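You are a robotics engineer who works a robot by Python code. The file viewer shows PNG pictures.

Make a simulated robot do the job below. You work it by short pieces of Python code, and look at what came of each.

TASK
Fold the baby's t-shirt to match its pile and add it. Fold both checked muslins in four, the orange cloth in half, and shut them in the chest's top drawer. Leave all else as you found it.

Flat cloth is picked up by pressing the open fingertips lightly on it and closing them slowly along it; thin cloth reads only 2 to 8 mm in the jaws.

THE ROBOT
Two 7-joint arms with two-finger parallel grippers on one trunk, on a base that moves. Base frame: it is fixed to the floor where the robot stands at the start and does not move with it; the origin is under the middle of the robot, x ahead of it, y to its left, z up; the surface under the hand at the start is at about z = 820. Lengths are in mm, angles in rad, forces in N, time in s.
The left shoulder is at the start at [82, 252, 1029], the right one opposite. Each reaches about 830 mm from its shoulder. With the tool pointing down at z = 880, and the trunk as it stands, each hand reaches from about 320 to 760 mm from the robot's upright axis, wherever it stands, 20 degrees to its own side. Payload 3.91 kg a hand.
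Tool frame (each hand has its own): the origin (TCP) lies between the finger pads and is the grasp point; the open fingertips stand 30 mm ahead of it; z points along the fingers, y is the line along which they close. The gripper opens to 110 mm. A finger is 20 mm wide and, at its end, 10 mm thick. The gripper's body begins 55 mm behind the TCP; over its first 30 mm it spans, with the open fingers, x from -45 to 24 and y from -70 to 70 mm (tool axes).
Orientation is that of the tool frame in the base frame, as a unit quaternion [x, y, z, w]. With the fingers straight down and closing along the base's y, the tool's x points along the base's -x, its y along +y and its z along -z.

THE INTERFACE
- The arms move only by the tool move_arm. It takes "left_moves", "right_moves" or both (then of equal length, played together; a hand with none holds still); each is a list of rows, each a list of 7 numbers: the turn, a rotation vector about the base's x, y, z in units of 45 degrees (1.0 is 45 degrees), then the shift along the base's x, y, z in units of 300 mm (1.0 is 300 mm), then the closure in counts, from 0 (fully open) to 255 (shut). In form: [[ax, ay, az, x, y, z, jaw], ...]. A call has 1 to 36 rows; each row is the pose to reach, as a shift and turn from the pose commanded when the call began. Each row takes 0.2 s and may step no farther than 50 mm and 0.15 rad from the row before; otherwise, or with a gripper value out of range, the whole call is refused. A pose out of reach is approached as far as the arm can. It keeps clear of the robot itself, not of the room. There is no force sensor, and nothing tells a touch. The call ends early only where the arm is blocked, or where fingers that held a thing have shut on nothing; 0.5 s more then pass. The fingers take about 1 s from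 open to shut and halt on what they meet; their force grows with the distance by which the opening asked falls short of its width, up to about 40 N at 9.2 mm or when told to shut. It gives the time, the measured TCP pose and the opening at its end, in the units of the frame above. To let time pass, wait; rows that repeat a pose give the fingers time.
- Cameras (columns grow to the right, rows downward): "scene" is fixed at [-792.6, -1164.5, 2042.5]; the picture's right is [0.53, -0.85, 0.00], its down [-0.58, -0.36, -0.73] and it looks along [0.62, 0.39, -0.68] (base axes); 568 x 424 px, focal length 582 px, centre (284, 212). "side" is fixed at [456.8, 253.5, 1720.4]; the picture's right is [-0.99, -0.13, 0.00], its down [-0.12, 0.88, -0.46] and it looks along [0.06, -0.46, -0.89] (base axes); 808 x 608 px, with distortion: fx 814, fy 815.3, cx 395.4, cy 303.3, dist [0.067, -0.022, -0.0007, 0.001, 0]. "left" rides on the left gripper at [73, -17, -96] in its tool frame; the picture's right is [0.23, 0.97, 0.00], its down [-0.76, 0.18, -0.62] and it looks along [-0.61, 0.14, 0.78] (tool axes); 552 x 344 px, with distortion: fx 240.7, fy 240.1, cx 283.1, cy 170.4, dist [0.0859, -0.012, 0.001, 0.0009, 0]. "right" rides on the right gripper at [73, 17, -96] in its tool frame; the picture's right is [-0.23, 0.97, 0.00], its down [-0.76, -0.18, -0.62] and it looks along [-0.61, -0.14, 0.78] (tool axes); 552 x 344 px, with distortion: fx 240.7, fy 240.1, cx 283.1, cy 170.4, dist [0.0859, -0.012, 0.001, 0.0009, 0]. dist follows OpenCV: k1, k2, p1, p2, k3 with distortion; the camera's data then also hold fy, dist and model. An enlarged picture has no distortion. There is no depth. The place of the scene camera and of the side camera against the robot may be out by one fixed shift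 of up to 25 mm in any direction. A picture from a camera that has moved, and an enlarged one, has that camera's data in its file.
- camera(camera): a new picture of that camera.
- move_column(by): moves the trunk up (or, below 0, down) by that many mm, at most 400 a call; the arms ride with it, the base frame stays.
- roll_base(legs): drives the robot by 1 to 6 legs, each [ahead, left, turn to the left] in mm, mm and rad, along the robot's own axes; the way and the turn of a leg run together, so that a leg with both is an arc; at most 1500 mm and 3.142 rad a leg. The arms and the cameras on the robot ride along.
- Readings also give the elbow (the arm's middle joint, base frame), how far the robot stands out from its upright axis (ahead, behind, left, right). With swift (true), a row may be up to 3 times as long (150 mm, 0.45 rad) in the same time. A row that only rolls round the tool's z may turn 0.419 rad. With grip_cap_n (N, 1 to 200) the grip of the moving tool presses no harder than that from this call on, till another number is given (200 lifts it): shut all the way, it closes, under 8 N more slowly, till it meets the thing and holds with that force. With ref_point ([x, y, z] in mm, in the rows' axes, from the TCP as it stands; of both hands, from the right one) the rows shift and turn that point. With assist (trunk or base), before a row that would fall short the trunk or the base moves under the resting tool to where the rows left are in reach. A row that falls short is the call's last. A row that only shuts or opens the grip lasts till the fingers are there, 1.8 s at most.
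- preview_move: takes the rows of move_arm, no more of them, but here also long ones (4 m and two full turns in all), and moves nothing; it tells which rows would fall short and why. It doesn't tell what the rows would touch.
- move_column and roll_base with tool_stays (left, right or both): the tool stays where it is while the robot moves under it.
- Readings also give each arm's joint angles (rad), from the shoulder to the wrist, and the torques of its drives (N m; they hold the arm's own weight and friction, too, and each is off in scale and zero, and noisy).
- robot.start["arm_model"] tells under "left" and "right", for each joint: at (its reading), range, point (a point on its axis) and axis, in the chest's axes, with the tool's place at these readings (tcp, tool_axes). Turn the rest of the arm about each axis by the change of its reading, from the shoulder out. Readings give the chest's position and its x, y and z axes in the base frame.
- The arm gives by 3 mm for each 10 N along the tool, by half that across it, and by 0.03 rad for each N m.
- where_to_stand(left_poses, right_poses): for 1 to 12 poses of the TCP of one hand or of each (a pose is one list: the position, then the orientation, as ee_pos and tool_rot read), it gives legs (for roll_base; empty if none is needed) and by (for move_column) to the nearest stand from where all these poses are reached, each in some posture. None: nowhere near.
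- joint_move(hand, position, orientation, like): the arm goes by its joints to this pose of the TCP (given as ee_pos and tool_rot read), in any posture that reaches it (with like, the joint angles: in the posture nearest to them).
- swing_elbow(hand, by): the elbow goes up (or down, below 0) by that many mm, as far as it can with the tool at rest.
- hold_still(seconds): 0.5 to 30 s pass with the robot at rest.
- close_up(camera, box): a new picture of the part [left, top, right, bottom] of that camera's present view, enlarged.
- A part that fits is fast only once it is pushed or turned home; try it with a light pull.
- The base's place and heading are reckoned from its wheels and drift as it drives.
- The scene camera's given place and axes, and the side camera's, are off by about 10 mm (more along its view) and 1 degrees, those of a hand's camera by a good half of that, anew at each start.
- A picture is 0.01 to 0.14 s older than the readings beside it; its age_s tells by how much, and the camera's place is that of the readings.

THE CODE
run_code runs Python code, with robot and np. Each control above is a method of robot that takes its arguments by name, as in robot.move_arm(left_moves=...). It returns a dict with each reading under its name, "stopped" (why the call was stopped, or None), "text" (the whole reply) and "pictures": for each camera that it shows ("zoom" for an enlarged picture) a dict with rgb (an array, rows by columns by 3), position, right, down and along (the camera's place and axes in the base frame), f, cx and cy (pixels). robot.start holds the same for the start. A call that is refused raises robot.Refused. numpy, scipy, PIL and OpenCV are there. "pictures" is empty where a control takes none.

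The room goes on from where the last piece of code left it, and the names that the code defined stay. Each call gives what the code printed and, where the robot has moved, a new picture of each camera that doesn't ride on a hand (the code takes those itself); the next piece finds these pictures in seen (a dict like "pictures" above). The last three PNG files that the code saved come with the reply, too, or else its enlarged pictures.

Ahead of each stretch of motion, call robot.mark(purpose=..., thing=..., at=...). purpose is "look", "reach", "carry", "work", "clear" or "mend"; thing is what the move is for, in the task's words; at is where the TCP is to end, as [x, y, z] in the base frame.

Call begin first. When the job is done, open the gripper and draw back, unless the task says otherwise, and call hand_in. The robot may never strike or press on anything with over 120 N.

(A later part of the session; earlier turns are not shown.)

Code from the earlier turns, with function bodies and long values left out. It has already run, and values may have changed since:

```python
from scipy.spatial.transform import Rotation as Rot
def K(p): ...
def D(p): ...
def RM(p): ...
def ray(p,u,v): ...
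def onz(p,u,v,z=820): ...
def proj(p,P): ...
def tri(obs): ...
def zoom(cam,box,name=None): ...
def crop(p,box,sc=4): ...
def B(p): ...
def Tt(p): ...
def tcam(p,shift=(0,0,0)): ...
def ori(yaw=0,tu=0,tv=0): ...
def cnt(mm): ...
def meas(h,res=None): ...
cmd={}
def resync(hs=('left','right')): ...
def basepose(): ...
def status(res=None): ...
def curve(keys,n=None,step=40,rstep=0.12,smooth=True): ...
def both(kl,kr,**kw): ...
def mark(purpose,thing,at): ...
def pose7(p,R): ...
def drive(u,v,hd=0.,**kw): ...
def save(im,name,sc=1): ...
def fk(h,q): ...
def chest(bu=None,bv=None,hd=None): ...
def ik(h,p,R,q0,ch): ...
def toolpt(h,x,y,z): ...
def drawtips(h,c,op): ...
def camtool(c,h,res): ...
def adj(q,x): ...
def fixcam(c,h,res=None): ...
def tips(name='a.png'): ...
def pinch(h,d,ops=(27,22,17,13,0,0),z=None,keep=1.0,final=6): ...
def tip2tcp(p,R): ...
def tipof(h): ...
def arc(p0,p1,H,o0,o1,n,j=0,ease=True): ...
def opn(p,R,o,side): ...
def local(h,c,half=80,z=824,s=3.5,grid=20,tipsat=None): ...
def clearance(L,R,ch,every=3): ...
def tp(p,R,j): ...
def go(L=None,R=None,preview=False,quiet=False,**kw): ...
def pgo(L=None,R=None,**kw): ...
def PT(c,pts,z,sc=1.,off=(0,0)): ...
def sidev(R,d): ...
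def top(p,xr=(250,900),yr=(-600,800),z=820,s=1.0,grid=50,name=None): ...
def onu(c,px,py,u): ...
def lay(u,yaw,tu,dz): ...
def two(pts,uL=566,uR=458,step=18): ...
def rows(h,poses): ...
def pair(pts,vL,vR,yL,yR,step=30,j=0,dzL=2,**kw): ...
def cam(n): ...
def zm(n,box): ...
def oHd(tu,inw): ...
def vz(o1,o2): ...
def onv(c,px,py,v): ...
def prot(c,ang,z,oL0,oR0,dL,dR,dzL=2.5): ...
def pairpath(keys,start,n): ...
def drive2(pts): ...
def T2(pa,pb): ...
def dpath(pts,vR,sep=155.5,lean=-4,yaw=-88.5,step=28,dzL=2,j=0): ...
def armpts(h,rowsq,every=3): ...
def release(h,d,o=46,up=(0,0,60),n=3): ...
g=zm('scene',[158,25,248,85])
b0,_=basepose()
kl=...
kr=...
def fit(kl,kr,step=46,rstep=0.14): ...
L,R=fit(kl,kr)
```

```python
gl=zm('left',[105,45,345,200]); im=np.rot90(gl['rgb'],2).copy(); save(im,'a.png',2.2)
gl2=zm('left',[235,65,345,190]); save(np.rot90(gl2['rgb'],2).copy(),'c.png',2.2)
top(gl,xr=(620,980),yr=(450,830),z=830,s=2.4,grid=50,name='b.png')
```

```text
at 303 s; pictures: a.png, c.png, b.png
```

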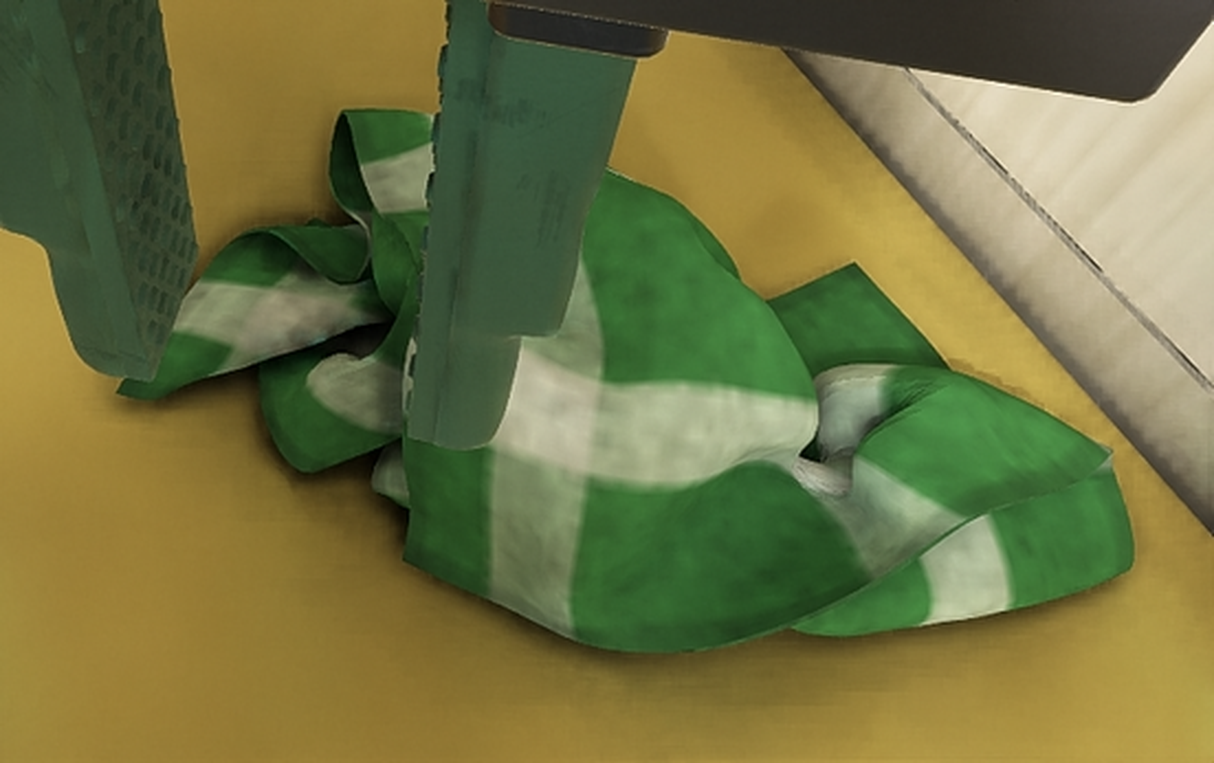

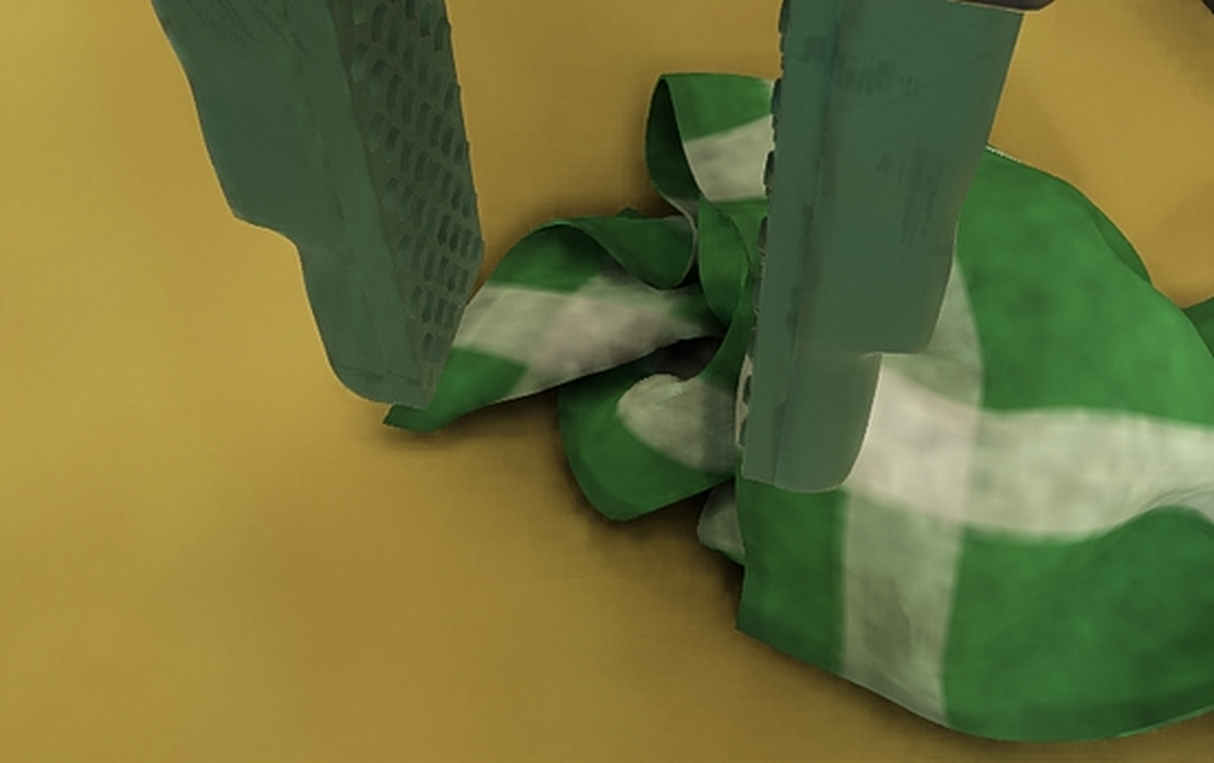

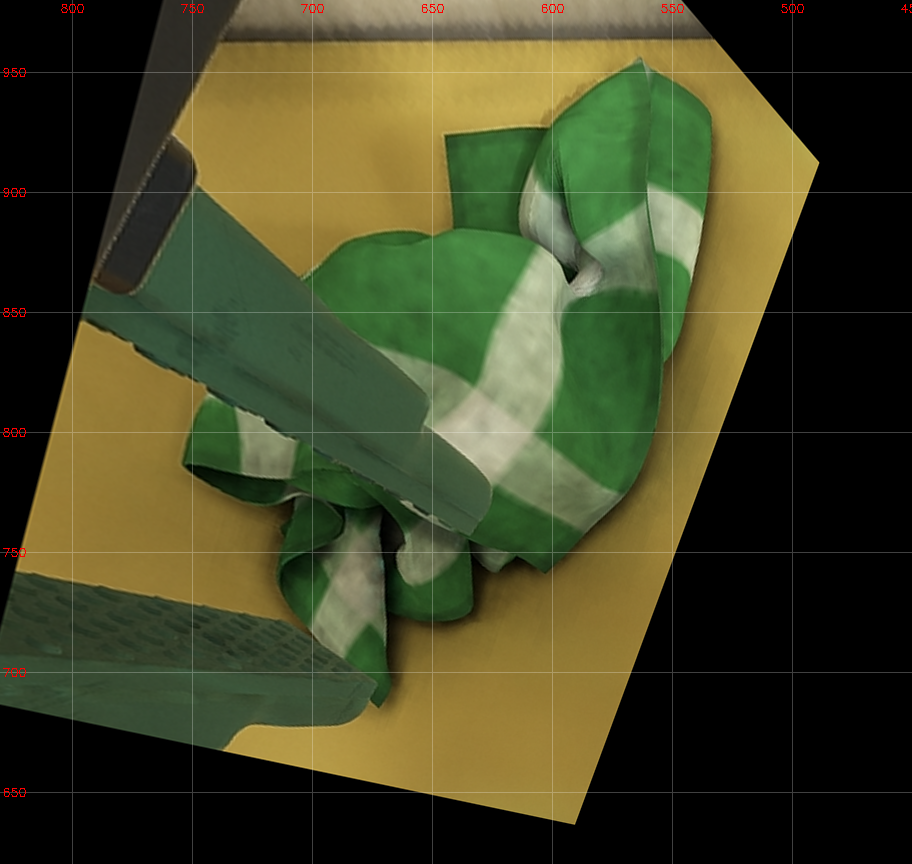

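```python
kl=[cmd['left'],tp([690,660,930],ori(20,6,0),44),tp([698,680,885],ori(11,5,0),48)]
kr=[cmd['right'],tp([640,400,985],ori(-119,4,0),30)]
L,R=fit(kl,kr,step=40)
if go(L,R,preview=True):
    mark('reach','green checked muslin',[703,681,852]); go(L,R)
    a=cam('left'); gl3=zm('left',[190,20,400,190]); save(gl3,'a.png',2)
    top(gl3,xr=(650,850),yr=(570,770),z=828,s=4.4,grid=20,name='b.png')
```

```text
every row is in reach
left pos [694.5 679.  915.5] err [-0.8 -1.   0.6] rerr 0.003 z [ 0.09 -0.   -1.  ] x [-0.98 -0.19 -0.08] open 47.8 q [ 2.51  0.64 -1.84  1.64  1.77 -1.44  1.16] elb [ 478.  914. 1120.]
right pos [ 636.9  398.8 1015. ] err [-1.  -1.2  0.1] rerr 0.003 z [ 0.07  0.   -1.  ] x [0.48 0.88 0.03] open 30.5 q [ 2.51  0.44 -1.51  1.64 -1.3   1.72  0.16] elb [ 500.  123. 1140.]
t 304.9 base [124. 488.] 0.001 chest z 1042.5 stopped None
at 305 s; pictures: scene, side, a.png, b.png
```

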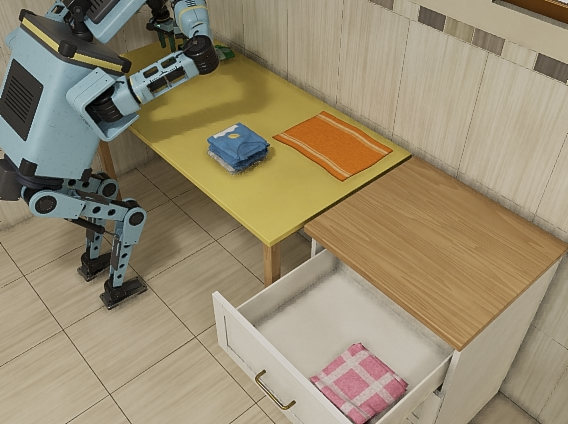

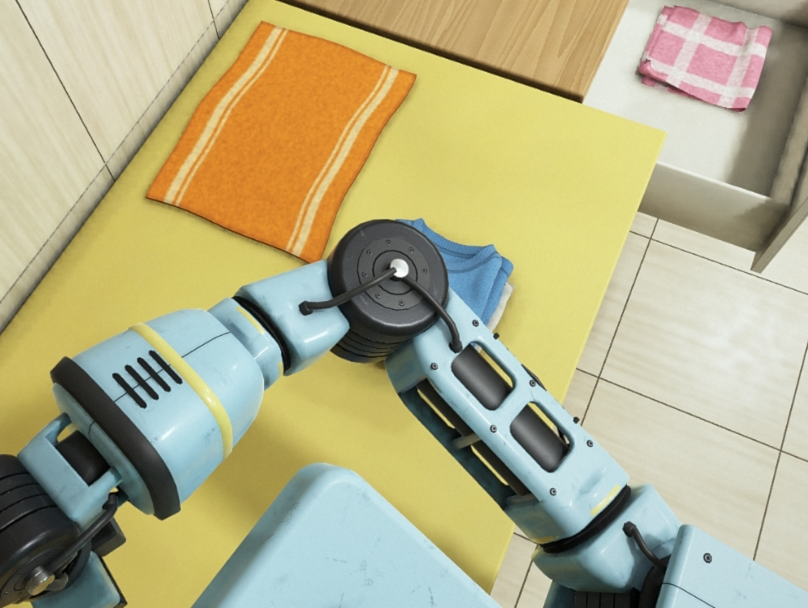

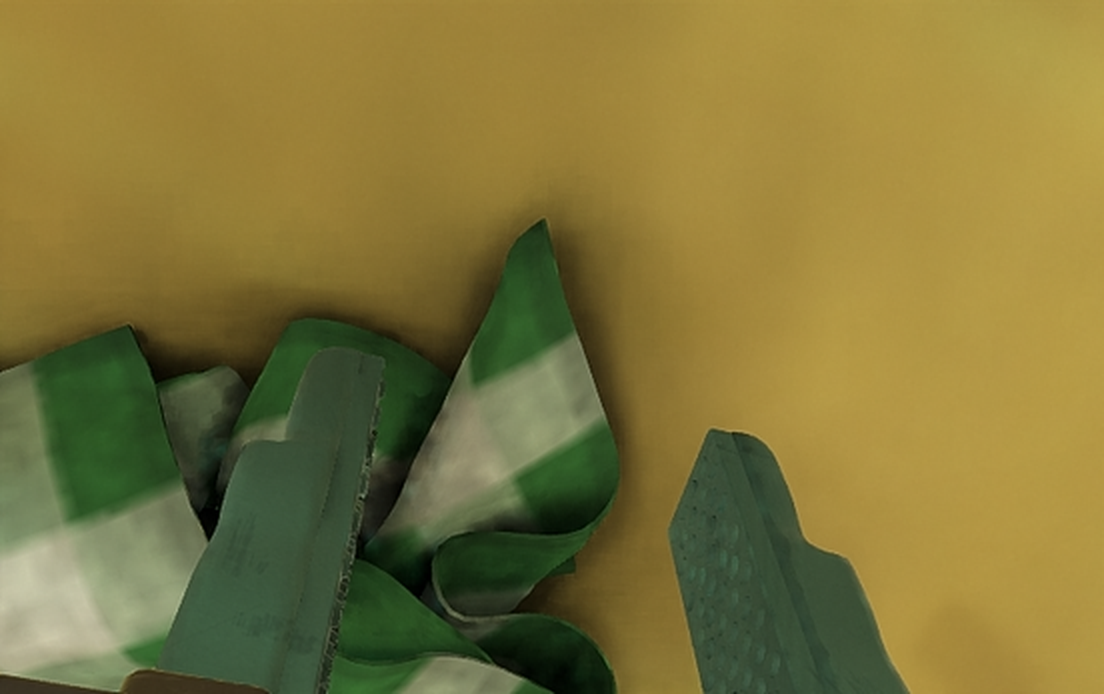

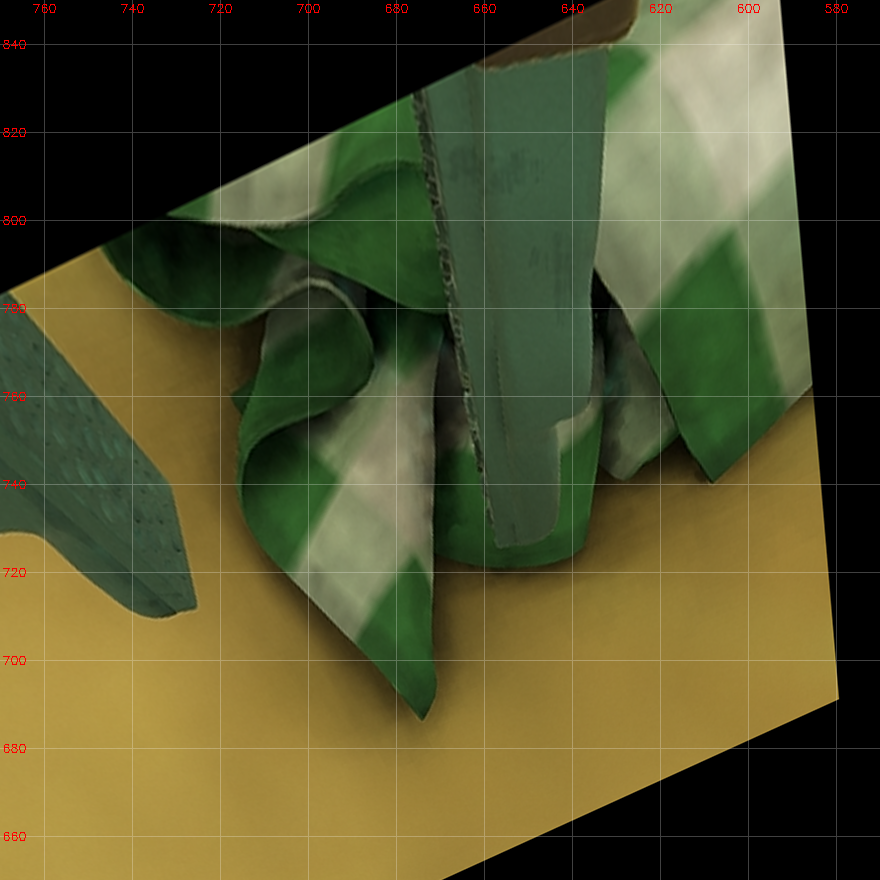

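```python
def r180(p,s): return (551-p[0]/s,346-p[1]/s)
def TT(p2,p3): 
    X,e=tri([(gl2,*r180(p2,2.2)),(gl3,p3[0]/2,p3[1]/2)]); return X.round(1),np.round(e,1)
print('B tip',TT((385,422),(545,219)))
print('B hem stripe1',TT((450,347),(578,333)))
print('B hem stripe2',TT((482,285),(604,415)))
print('B sq inner',TT((527,370),(472,384)))
print('A tip',TT((738,627),(131,324)))
print('A AC stripe',TT((843,675),(36,360)))
print('D?',TT((628,208),(575,571)))
print('A stripe at AB hem', onz(gl3,185/2,485/2,850), onz(gl3,185/2,485/2,865))
```

```text
B tip (array([686.6, 674.5, 826.4]), array([0.4, 0.4]))
B hem stripe1 (array([706.9, 691.8, 821.7]), array([0.1, 0.1]))
B hem stripe2 (array([718.8, 703.7, 826.8]), array([0.5, 0.5]))
B sq inner (array([720.1, 674.3, 832.8]), array([0.8, 0.8]))
A tip (array([745.8, 606.9, 818.7]), array([0.3, 0.3]))
A AC stripe (array([762.8, 589.6, 819.2]), array([0.3, 0.3]))
D? (array([764.4, 719.9, 821.3]), array([0.8, 0.8]))
A stripe at AB hem [756.38252479 628.71324198 850.        ] [743.62053762 630.02241445 865.        ]
at 305 s; pictures: none, as the robot has not moved
```

```python
oB=ori(18,3,0)
kl=[cmd['left'],tp([703,679,850],oB,42),tp([704,679,823.5],oB,40)]
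L=curve(kl,step=20); p=L[-1][0]
L+=[(p,oB,o) for o in(30,20,13,0,0)]
mark('reach','green checked muslin',p)
pgo(L,None)
save(zm('left',[190,60,400,220]),'a.png',2)
```

```text
every row is in reach
left pos [701.9 678.8 854.9] err [-0.5 -0.2  1.4] rerr 0.003 z [ 0.05  0.   -1.  ] x [-0.95 -0.31 -0.05] open 2.5 q [ 2.41  0.61 -1.88  1.6   1.72 -1.37  1.27] elb [ 490.  907. 1092.]
right pos [ 636.9  399.2 1014.9] err [-1.  -0.8 -0. ] rerr 0.003 z [ 0.07  0.   -1.  ] x [0.48 0.88 0.03] open 30.5 q [ 2.52  0.44 -1.51  1.64 -1.3   1.73  0.16] elb [ 500.  123. 1140.]
t 307.9 base [124. 488.] 0.001 chest z 1042.3 stopped None
at 308 s; pictures: scene, side, a.png
```

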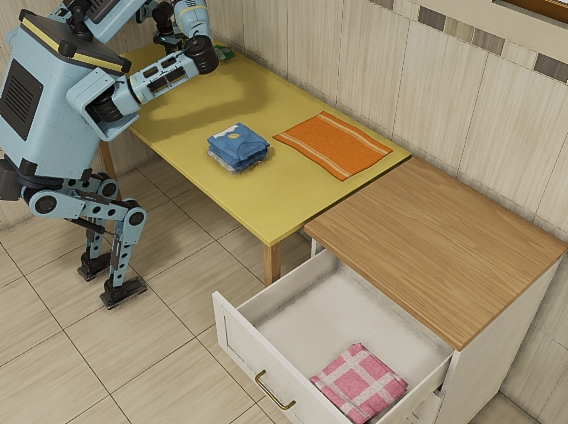

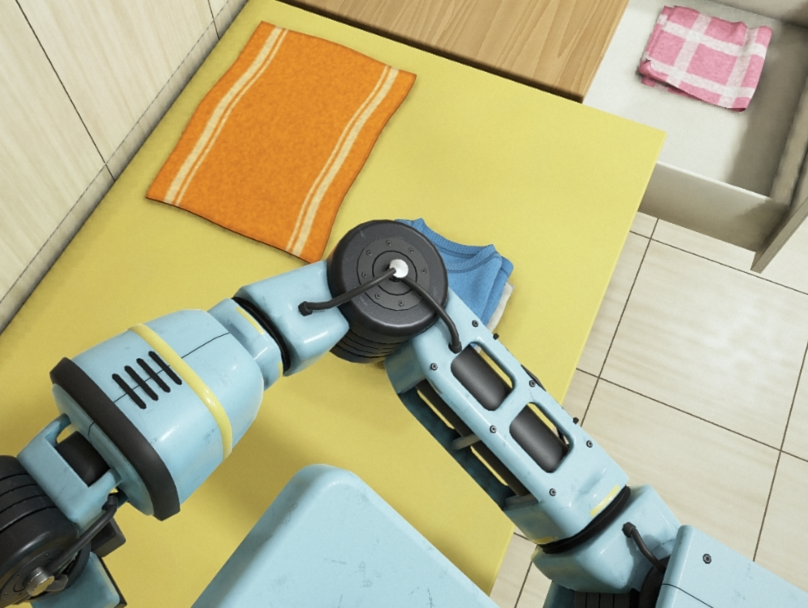

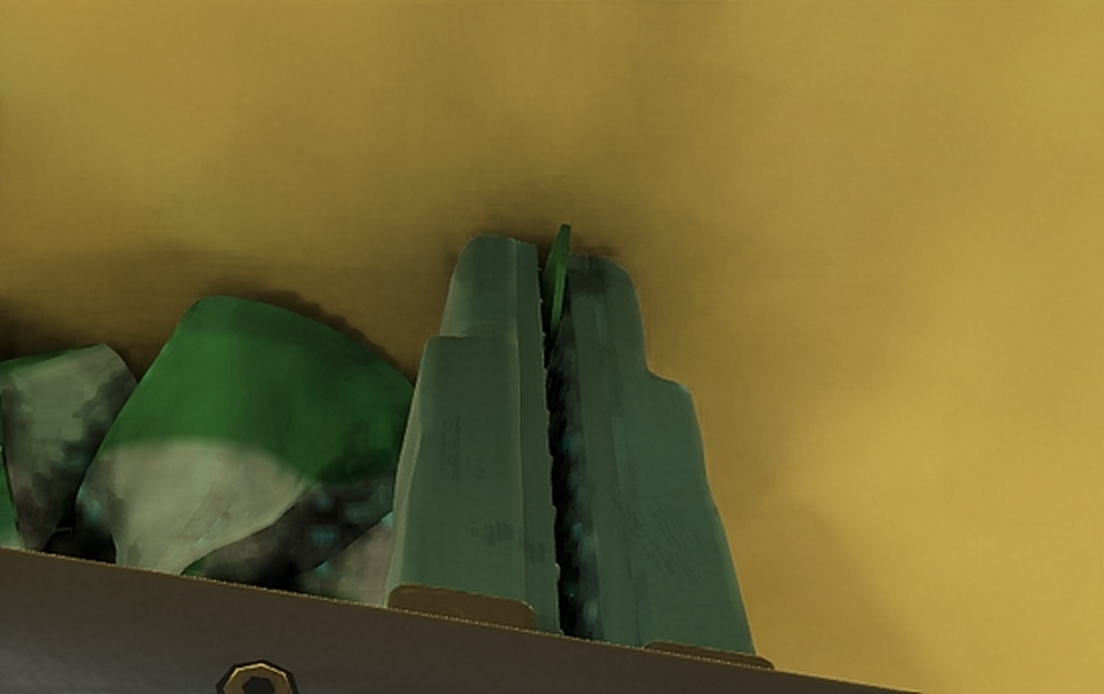

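```python
kl=[cmd['left'],tp([695,690,850],ori(10,3,0),0),tp([660,760,880],ori(-30,2,0),0),tp([635,800,885],ori(-48,0,0),0)]
kr=[cmd['right'],tp([660,430,980],ori(-119,5,0),30),tp([715,520,950],ori(-121,7,0),30),tp([745,595,915],ori(-123,8,0),30)]
L,R=fit(kl,kr,step=26)
if go(L,R,preview=True):
    mark('reach','green checked muslin',[770,612,852]); go(L,R)
    a=cam('left'); gr=cam('right'); save(np.concatenate([a['rgb'],gr['rgb']],1),'a.png',1.4)
    top(gr,xr=(620,900),yr=(500,780),z=828,s=3.2,grid=20,name='b.png')
```

```text
right hand would fall short: row 8, 9 (row 8: the arm would meet the robot's body; short by 7.0 mm and 0.0 rad; no clear posture reaches the last pose from here; it does with the base 71.0 mm ahead and 71.0 to the left; it does with the tool turned by [0.175, -0.192, 0.035] rad about the base axes; with assist the robot looks for a place from which the rows are in reach)
at 308 s; pictures: scene, side
```

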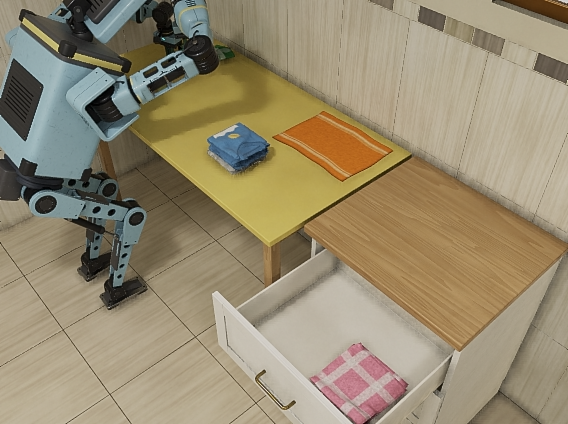

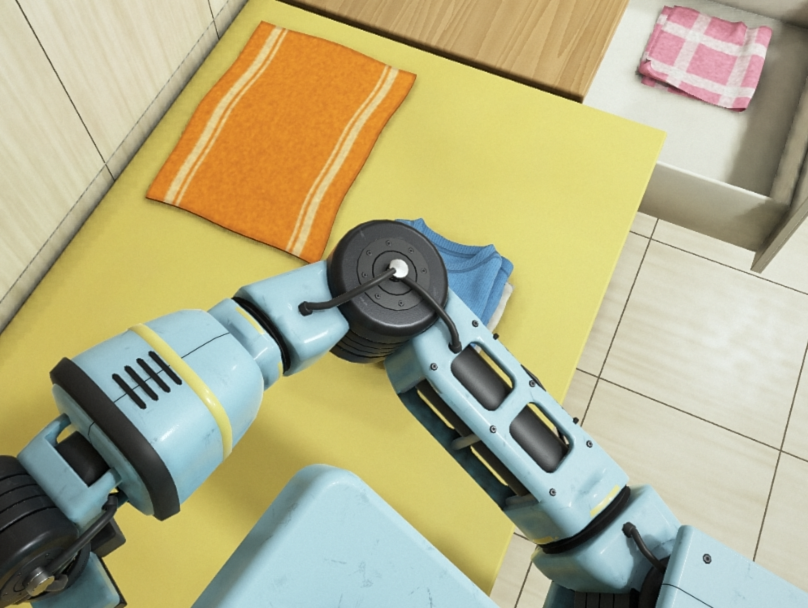

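```python
oA=ori(-123,11,16)
kr=[cmd['right'],tp([660,430,975],ori(-119,6,4),30),tp([715,520,940],ori(-121,9,11),30),tp([748,590,900],oA,30)]
L,R=fit(kl,kr,step=26)
if go(L,R+[tp([772,612,824],oA,30)],preview=True):
    mark('reach','green checked muslin',[770,612,852]); go(L,R)
    a=cam('left'); gr=cam('right'); save(np.concatenate([a['rgb'],gr['rgb']],1),'a.png',1.4)
    top(gr,xr=(620,900),yr=(500,780),z=828,s=3.2,grid=20,name='b.png')
```

```text
every row is in reach
left pos [634.6 798.6 915.6] err [-0.4 -1.4  0.6] rerr 0.004 z [ 0.  0. -1.] x [-0.67  0.74 -0.  ] open 2.5 q [ 2.53  0.99 -1.82  1.83  1.77 -1.58 -0.02] elb [ 403. 1004. 1097.]
right pos [742.1 580.4 928.4] err [-0.2 -1.3  0.1] rerr 0.005 z [ 0.19  0.27 -0.94] x [0.51 0.79 0.33] open 30.5 q [ 2.3  -0.02 -1.53  1.05 -1.52  1.33  0.08] elb [ 534.  274. 1074.]
t 310.3 base [124. 488.] 0.001 chest z 1041.7 stopped None
at 311 s; pictures: scene, side, a.png, b.png
```

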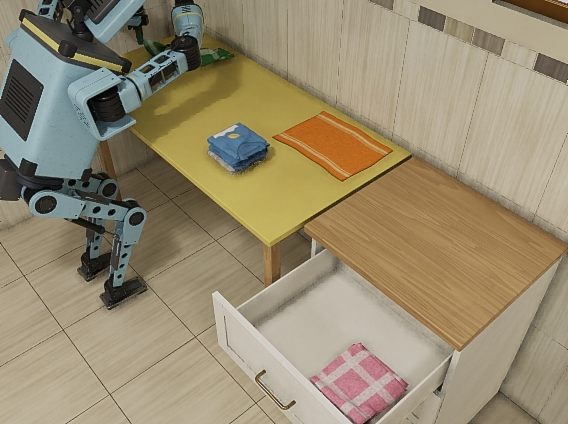

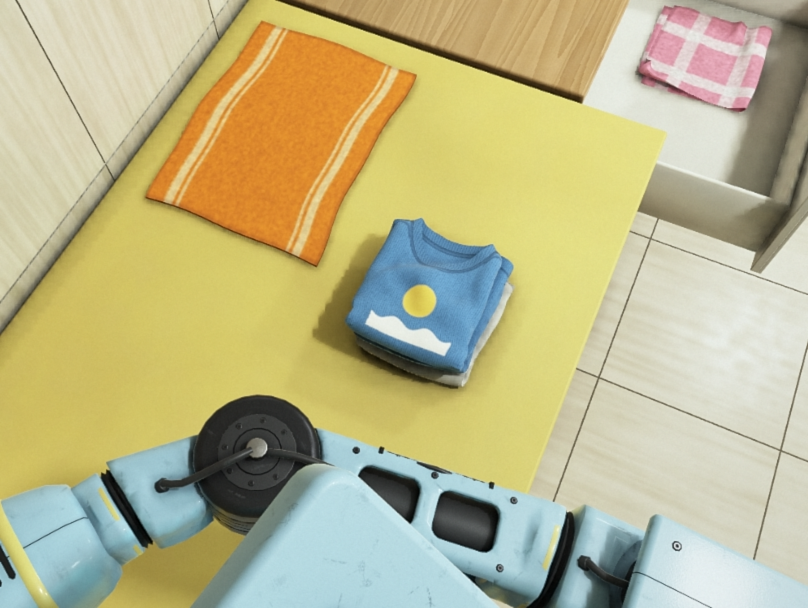

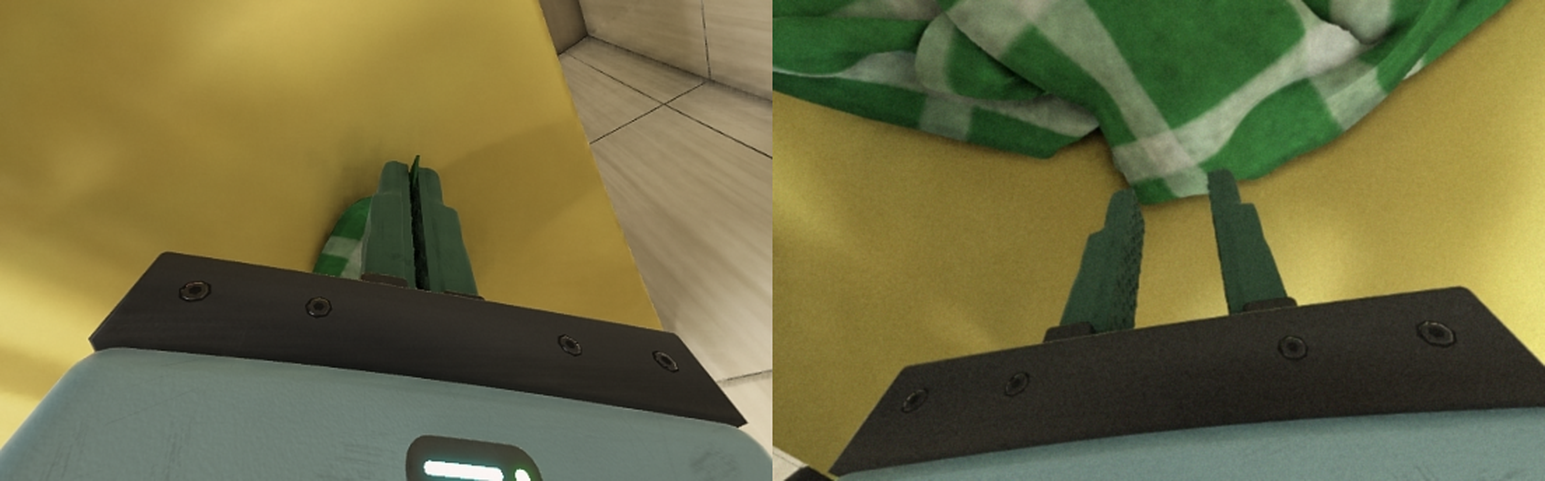

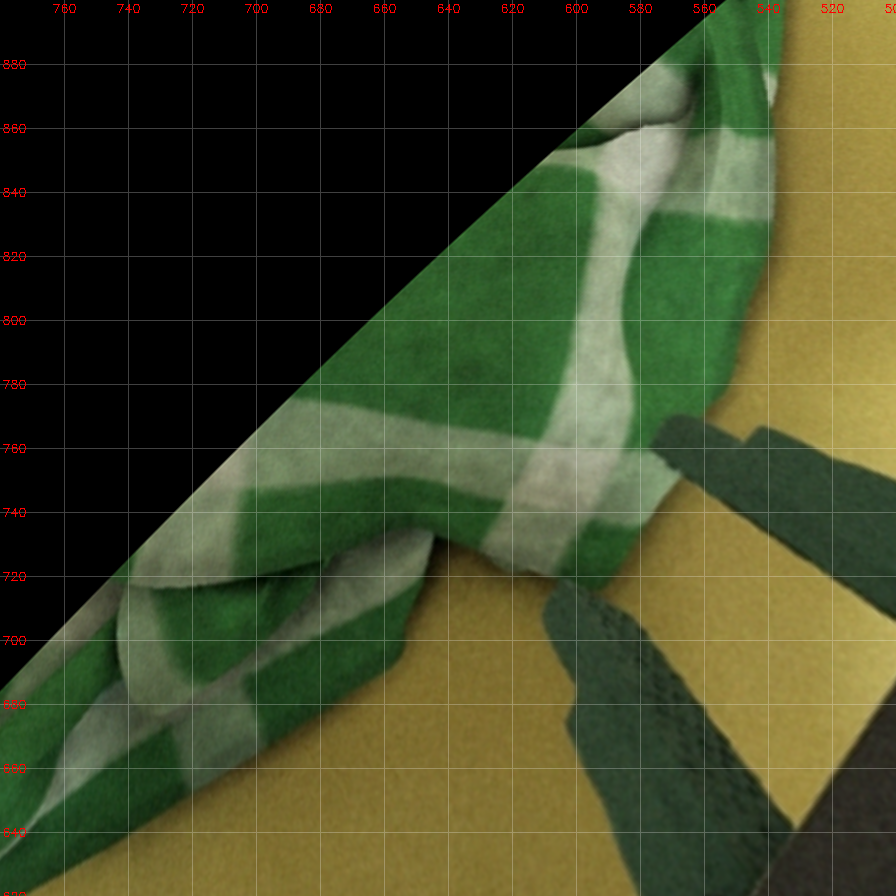

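```python
z=zm('right',[170,40,390,170]); save(z,'a.png',2.2)
g2=zm('scene',[135,20,245,85]); save(g2,'b.png',2)
```

```text
at 311 s; pictures: a.png, b.png
```

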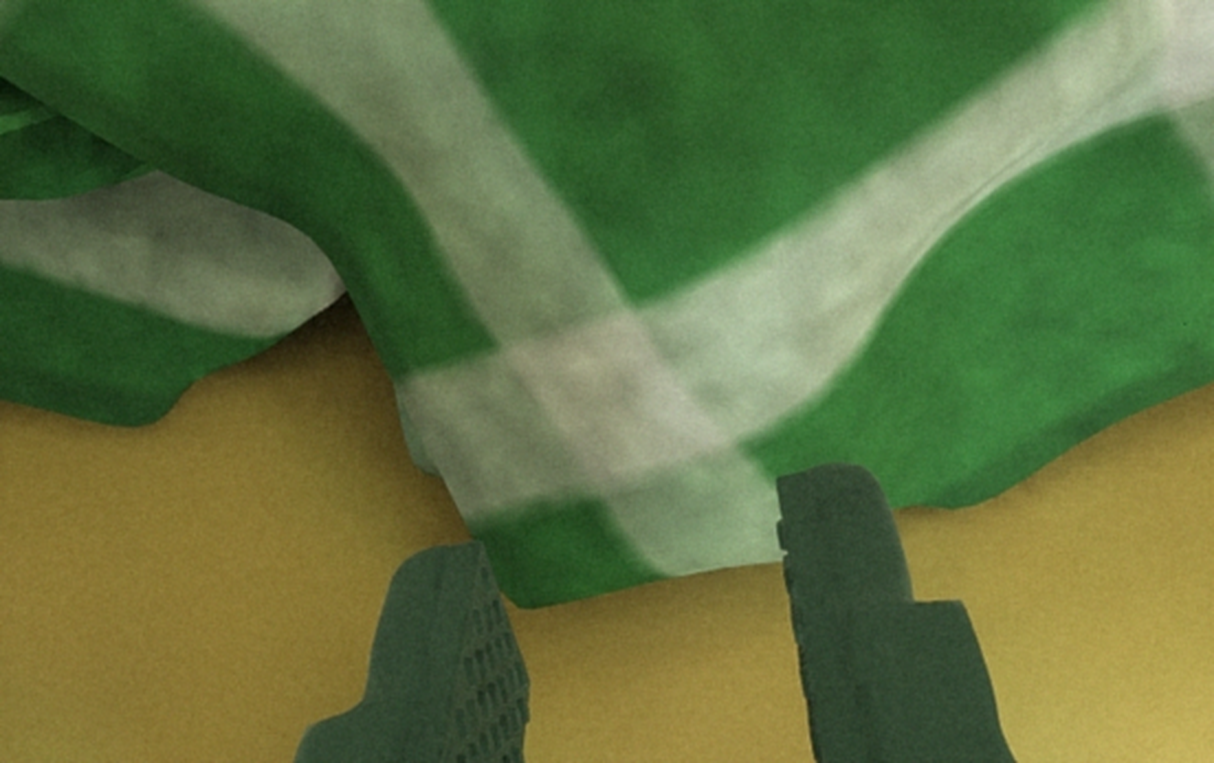

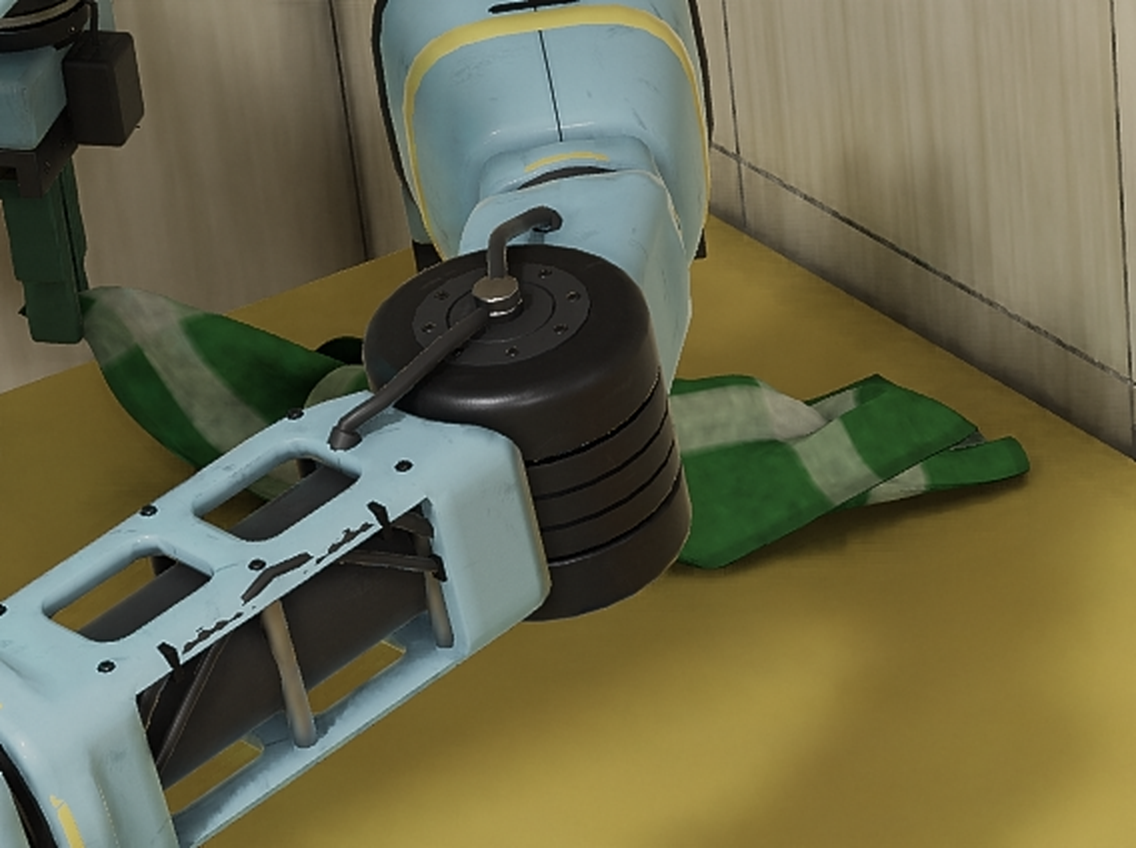

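```python
oS=ori(-118,13,24)
kr=[cmd['right'],tp([759,620,850],oS,28),tp([760,622,827],oS,28)]
R=curve(kr,step=24)
R+=curve([R[-1],tp([778,684,827],oS,28)],step=14)
R+=curve([R[-1],tp([774,676,850],oS,28),tp([745,635,875],oA,30)],step=22)
if go(None,R,preview=True):
    mark('mend','green checked muslin',R[-1][0]); go(None,R)
    gr=cam('right'); save(gr,'a.png',2)
    top(gr,xr=(640,860),yr=(540,760),z=824,s=4,grid=20,name='b.png')
```

```text
right hand would fall short: row 8, 9, 10, 11 (row 8: the arm would meet the robot's body; short by 3.0 mm and 0.0 rad; another posture of the arm reaches the last pose; with assist the robot looks for a place from which the rows are in reach)
at 311 s; pictures: scene, side
```

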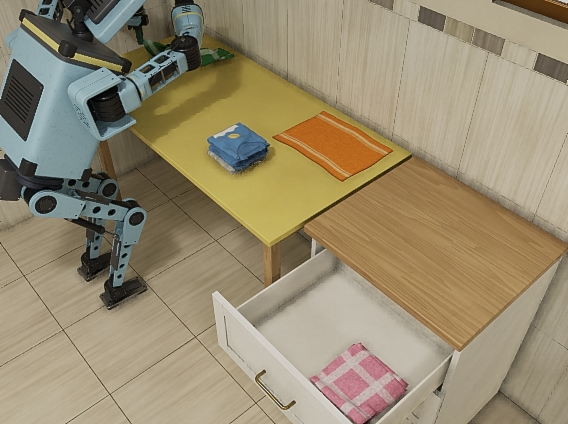

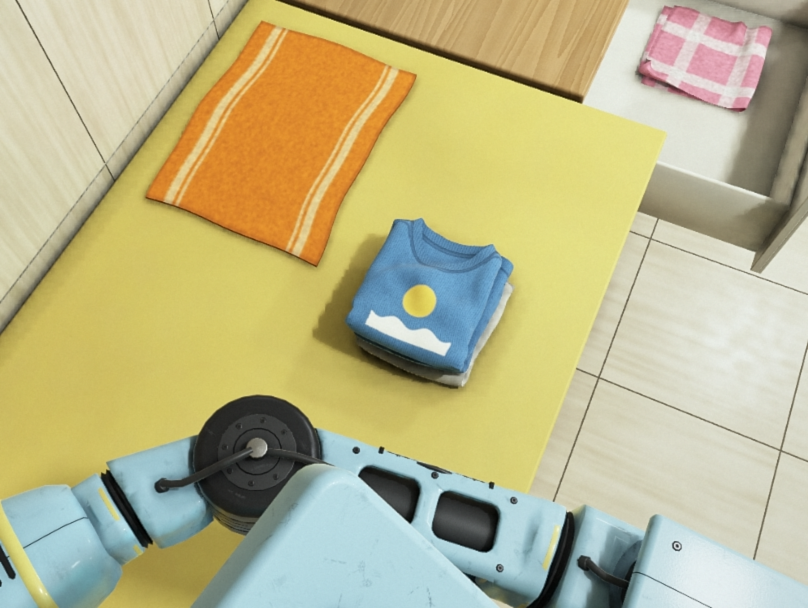

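```python
def lean(yaw,a): return ori(yaw)*Rot.from_euler('y',np.radians(a))
oS=lean(-115,33); oS2=lean(-112,40); print(oS.apply([0,0,1]).round(2))
kr=[cmd['right'],tp([758,619,852],oS,28),tp([759,621,827.5],oS,28)]
R=curve(kr,step=24)
R+=curve([R[-1],tp([775,683,828.5],oS2,28)],step=14)
R+=curve([R[-1],tp([770,672,850],oS2,28),tp([745,630,875],lean(-115,30),30)],step=22)
if go(None,R,preview=True):
    mark('mend','green checked muslin',R[-1][0]); go(None,R)
    gr=cam('right'); save(gr,'a.png',2)
    top(gr,xr=(640,860),yr=(540,760),z=824,s=4,grid=20,name='b.png')
```

```text
[ 0.23  0.49 -0.84]
every row is in reach
left pos [634.6 799.  915.4] err [-0.4 -1.   0.4] rerr 0.004 z [ 0.  0. -1.] x [-0.67  0.74 -0.  ] open 2.5 q [ 2.53  0.99 -1.82  1.83  1.77 -1.58 -0.02] elb [ 403. 1004. 1097.]
right pos [738.5 615.3 901.2] err [-0.1 -1.2  0.2] rerr 0.004 z [ 0.21  0.45 -0.87] x [0.36 0.79 0.5 ] open 30.5 q [ 2.2   0.   -1.52  1.13 -1.56  1.12 -0.01] elb [ 538.  266. 1045.]
t 313.8 base [124. 488.] 0.001 chest z 1041.4 stopped None
at 314 s; pictures: scene, side, a.png, b.png
```

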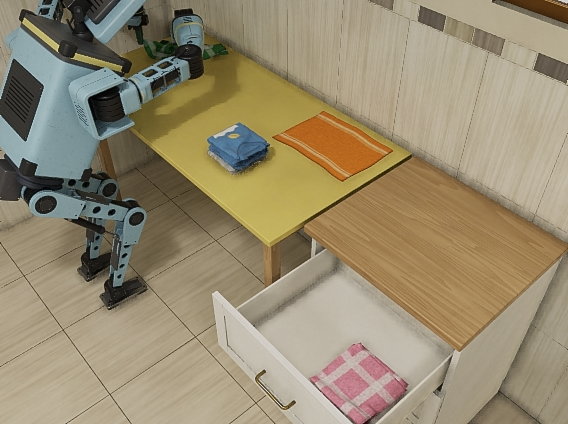

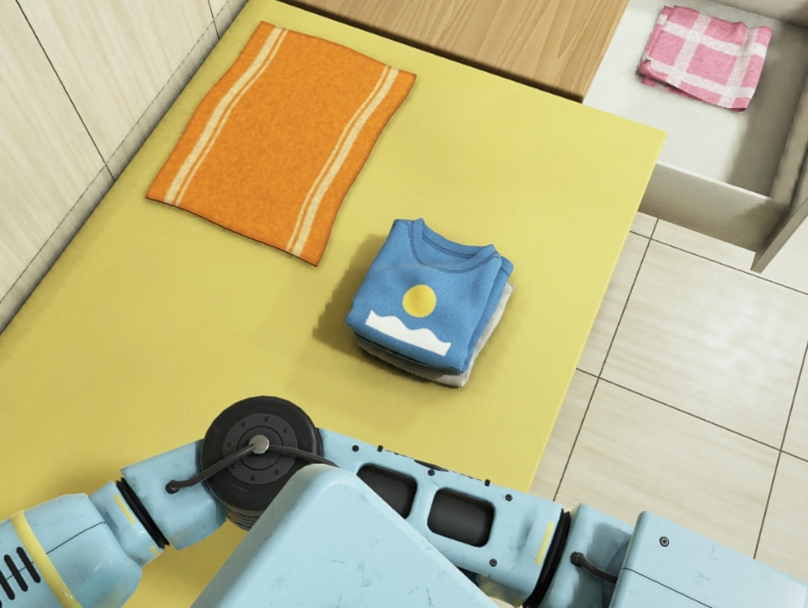

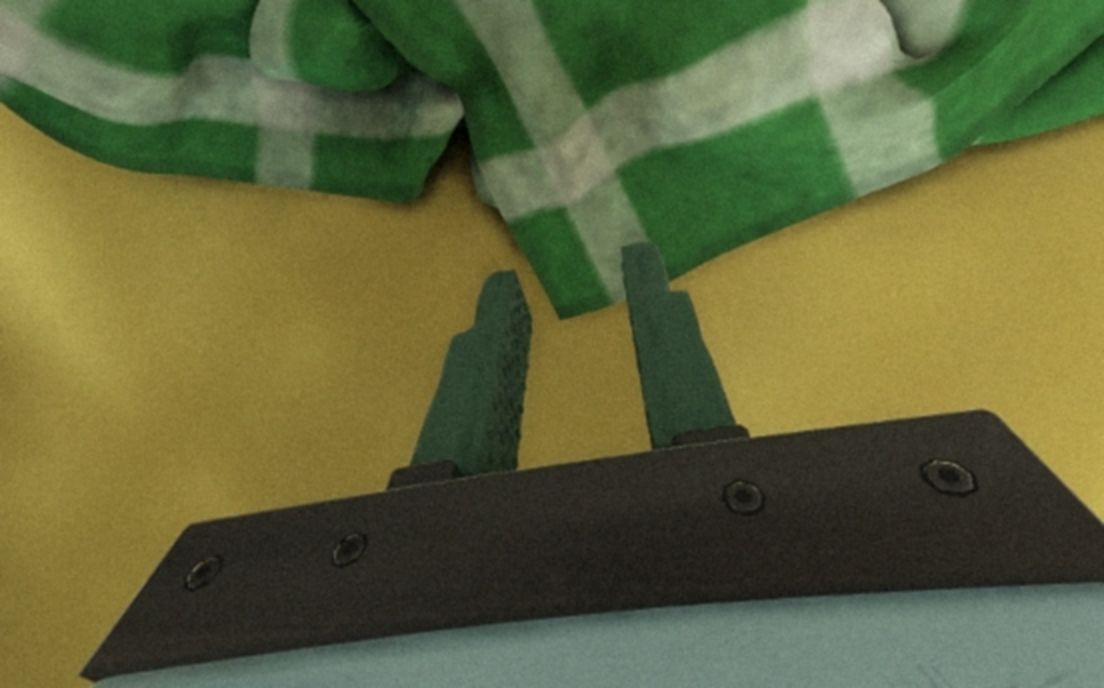

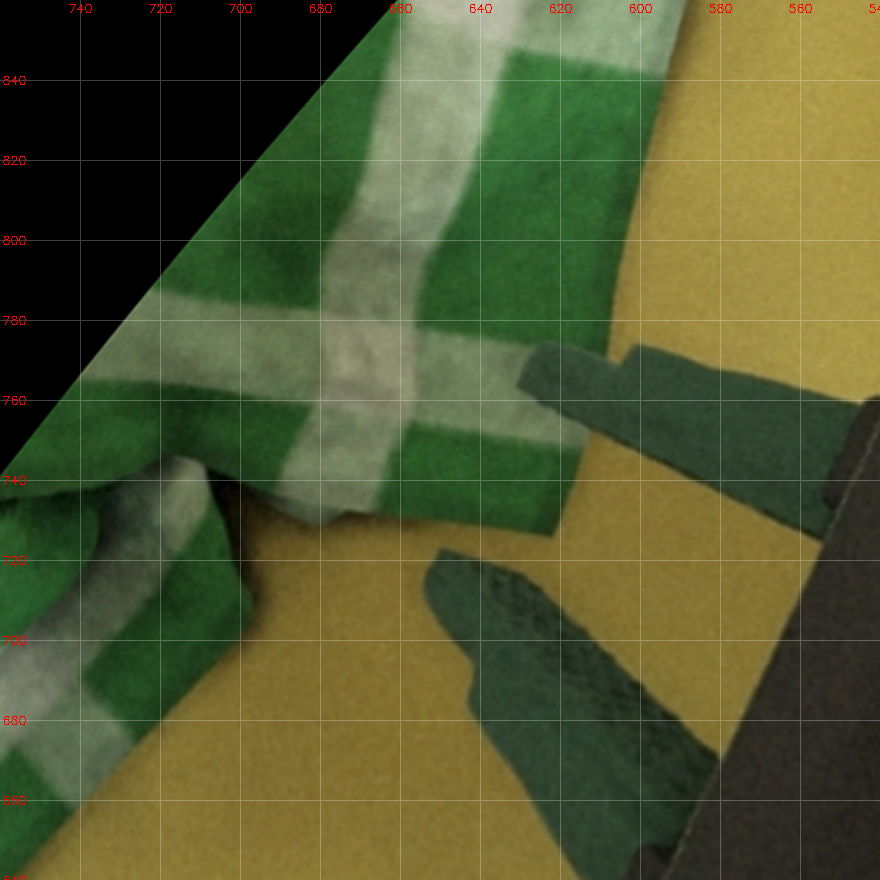

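```python
oA=lean(-98,22)
R=curve([cmd['right'],tp([747,638,845],oA,30),tp([747.5,639,824.5],oA,30)],step=18)
if go(None,R,preview=True):
    mark('reach','green checked muslin',R[-1][0]); go(None,R)
    save(zm('right',[190,60,400,220]),'a.png',2)
```

```text
every row is in reach
left pos [634.3 798.6 915.8] err [-0.7 -1.4  0.8] rerr 0.004 z [ 0.  0. -1.] x [-0.67  0.74 -0.  ] open 2.5 q [ 2.53  0.99 -1.82  1.83  1.77 -1.58 -0.02] elb [ 403. 1004. 1097.]
right pos [745.1 626.9 854.4] err [-0.8 -1.   2.1] rerr 0.005 z [ 0.05  0.37 -0.93] x [0.13 0.92 0.38] open 30.5 q [ 2.14 -0.2  -1.5   0.73 -1.45  1.27 -0.54] elb [ 526.  330. 1023.]
t 315.0 base [124. 488.] 0.001 chest z 1041.5 stopped None
at 315 s; pictures: scene, side, a.png
```

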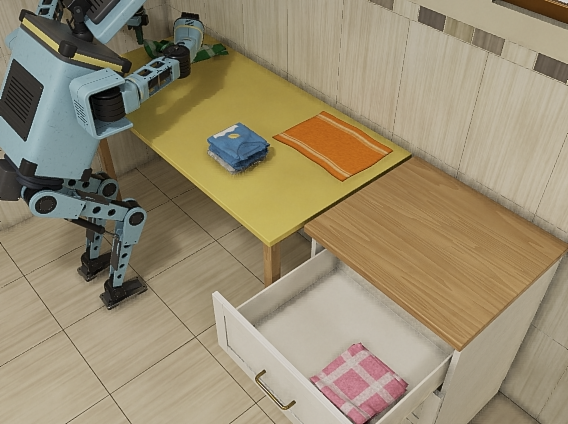

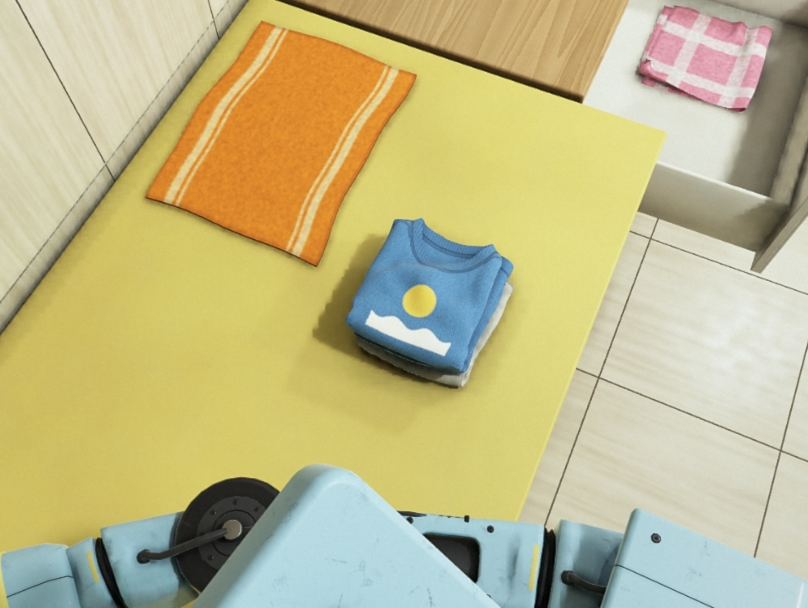

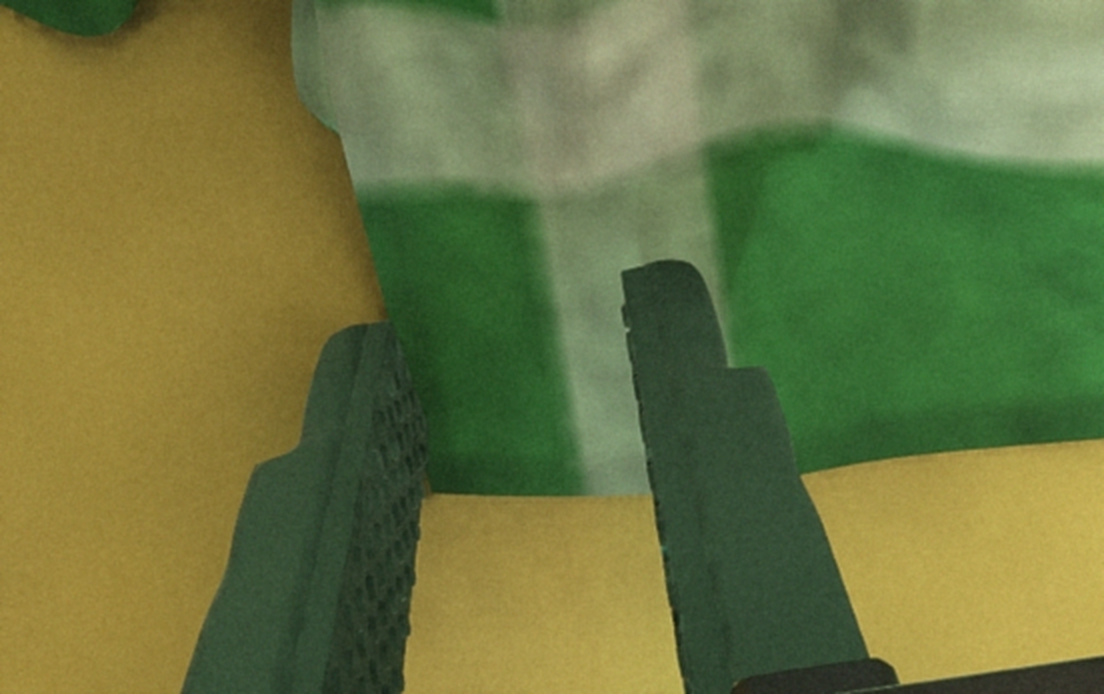

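```python
R=pinch('right',[-0.99,0.14],ops=(24,18,13,0,0),keep=0.8)
mark('reach','green checked muslin',R[-1][0]); go(None,R)
save(zm('right',[190,60,400,220]),'a.png',2)
```

```text
left pos [634.4 798.8 915.6] err [-0.6 -1.2  0.6] rerr 0.004 z [ 0.  0. -1.] x [-0.67  0.74 -0.  ] open 2.5 q [ 2.53  0.99 -1.82  1.83  1.77 -1.58 -0.02] elb [ 403. 1004. 1097.]
right pos [735.8 628.1 854.5] err [-0.6 -1.1  2.2] rerr 0.002 z [ 0.05  0.37 -0.93] x [0.13 0.92 0.37] open 2.5 q [ 2.14 -0.17 -1.51  0.81 -1.46  1.26 -0.48] elb [ 529.  321. 1023.]
t 316.2 base [124. 488.] 0.001 chest z 1041.4 stopped None
at 316 s; pictures: scene, side, a.png
```

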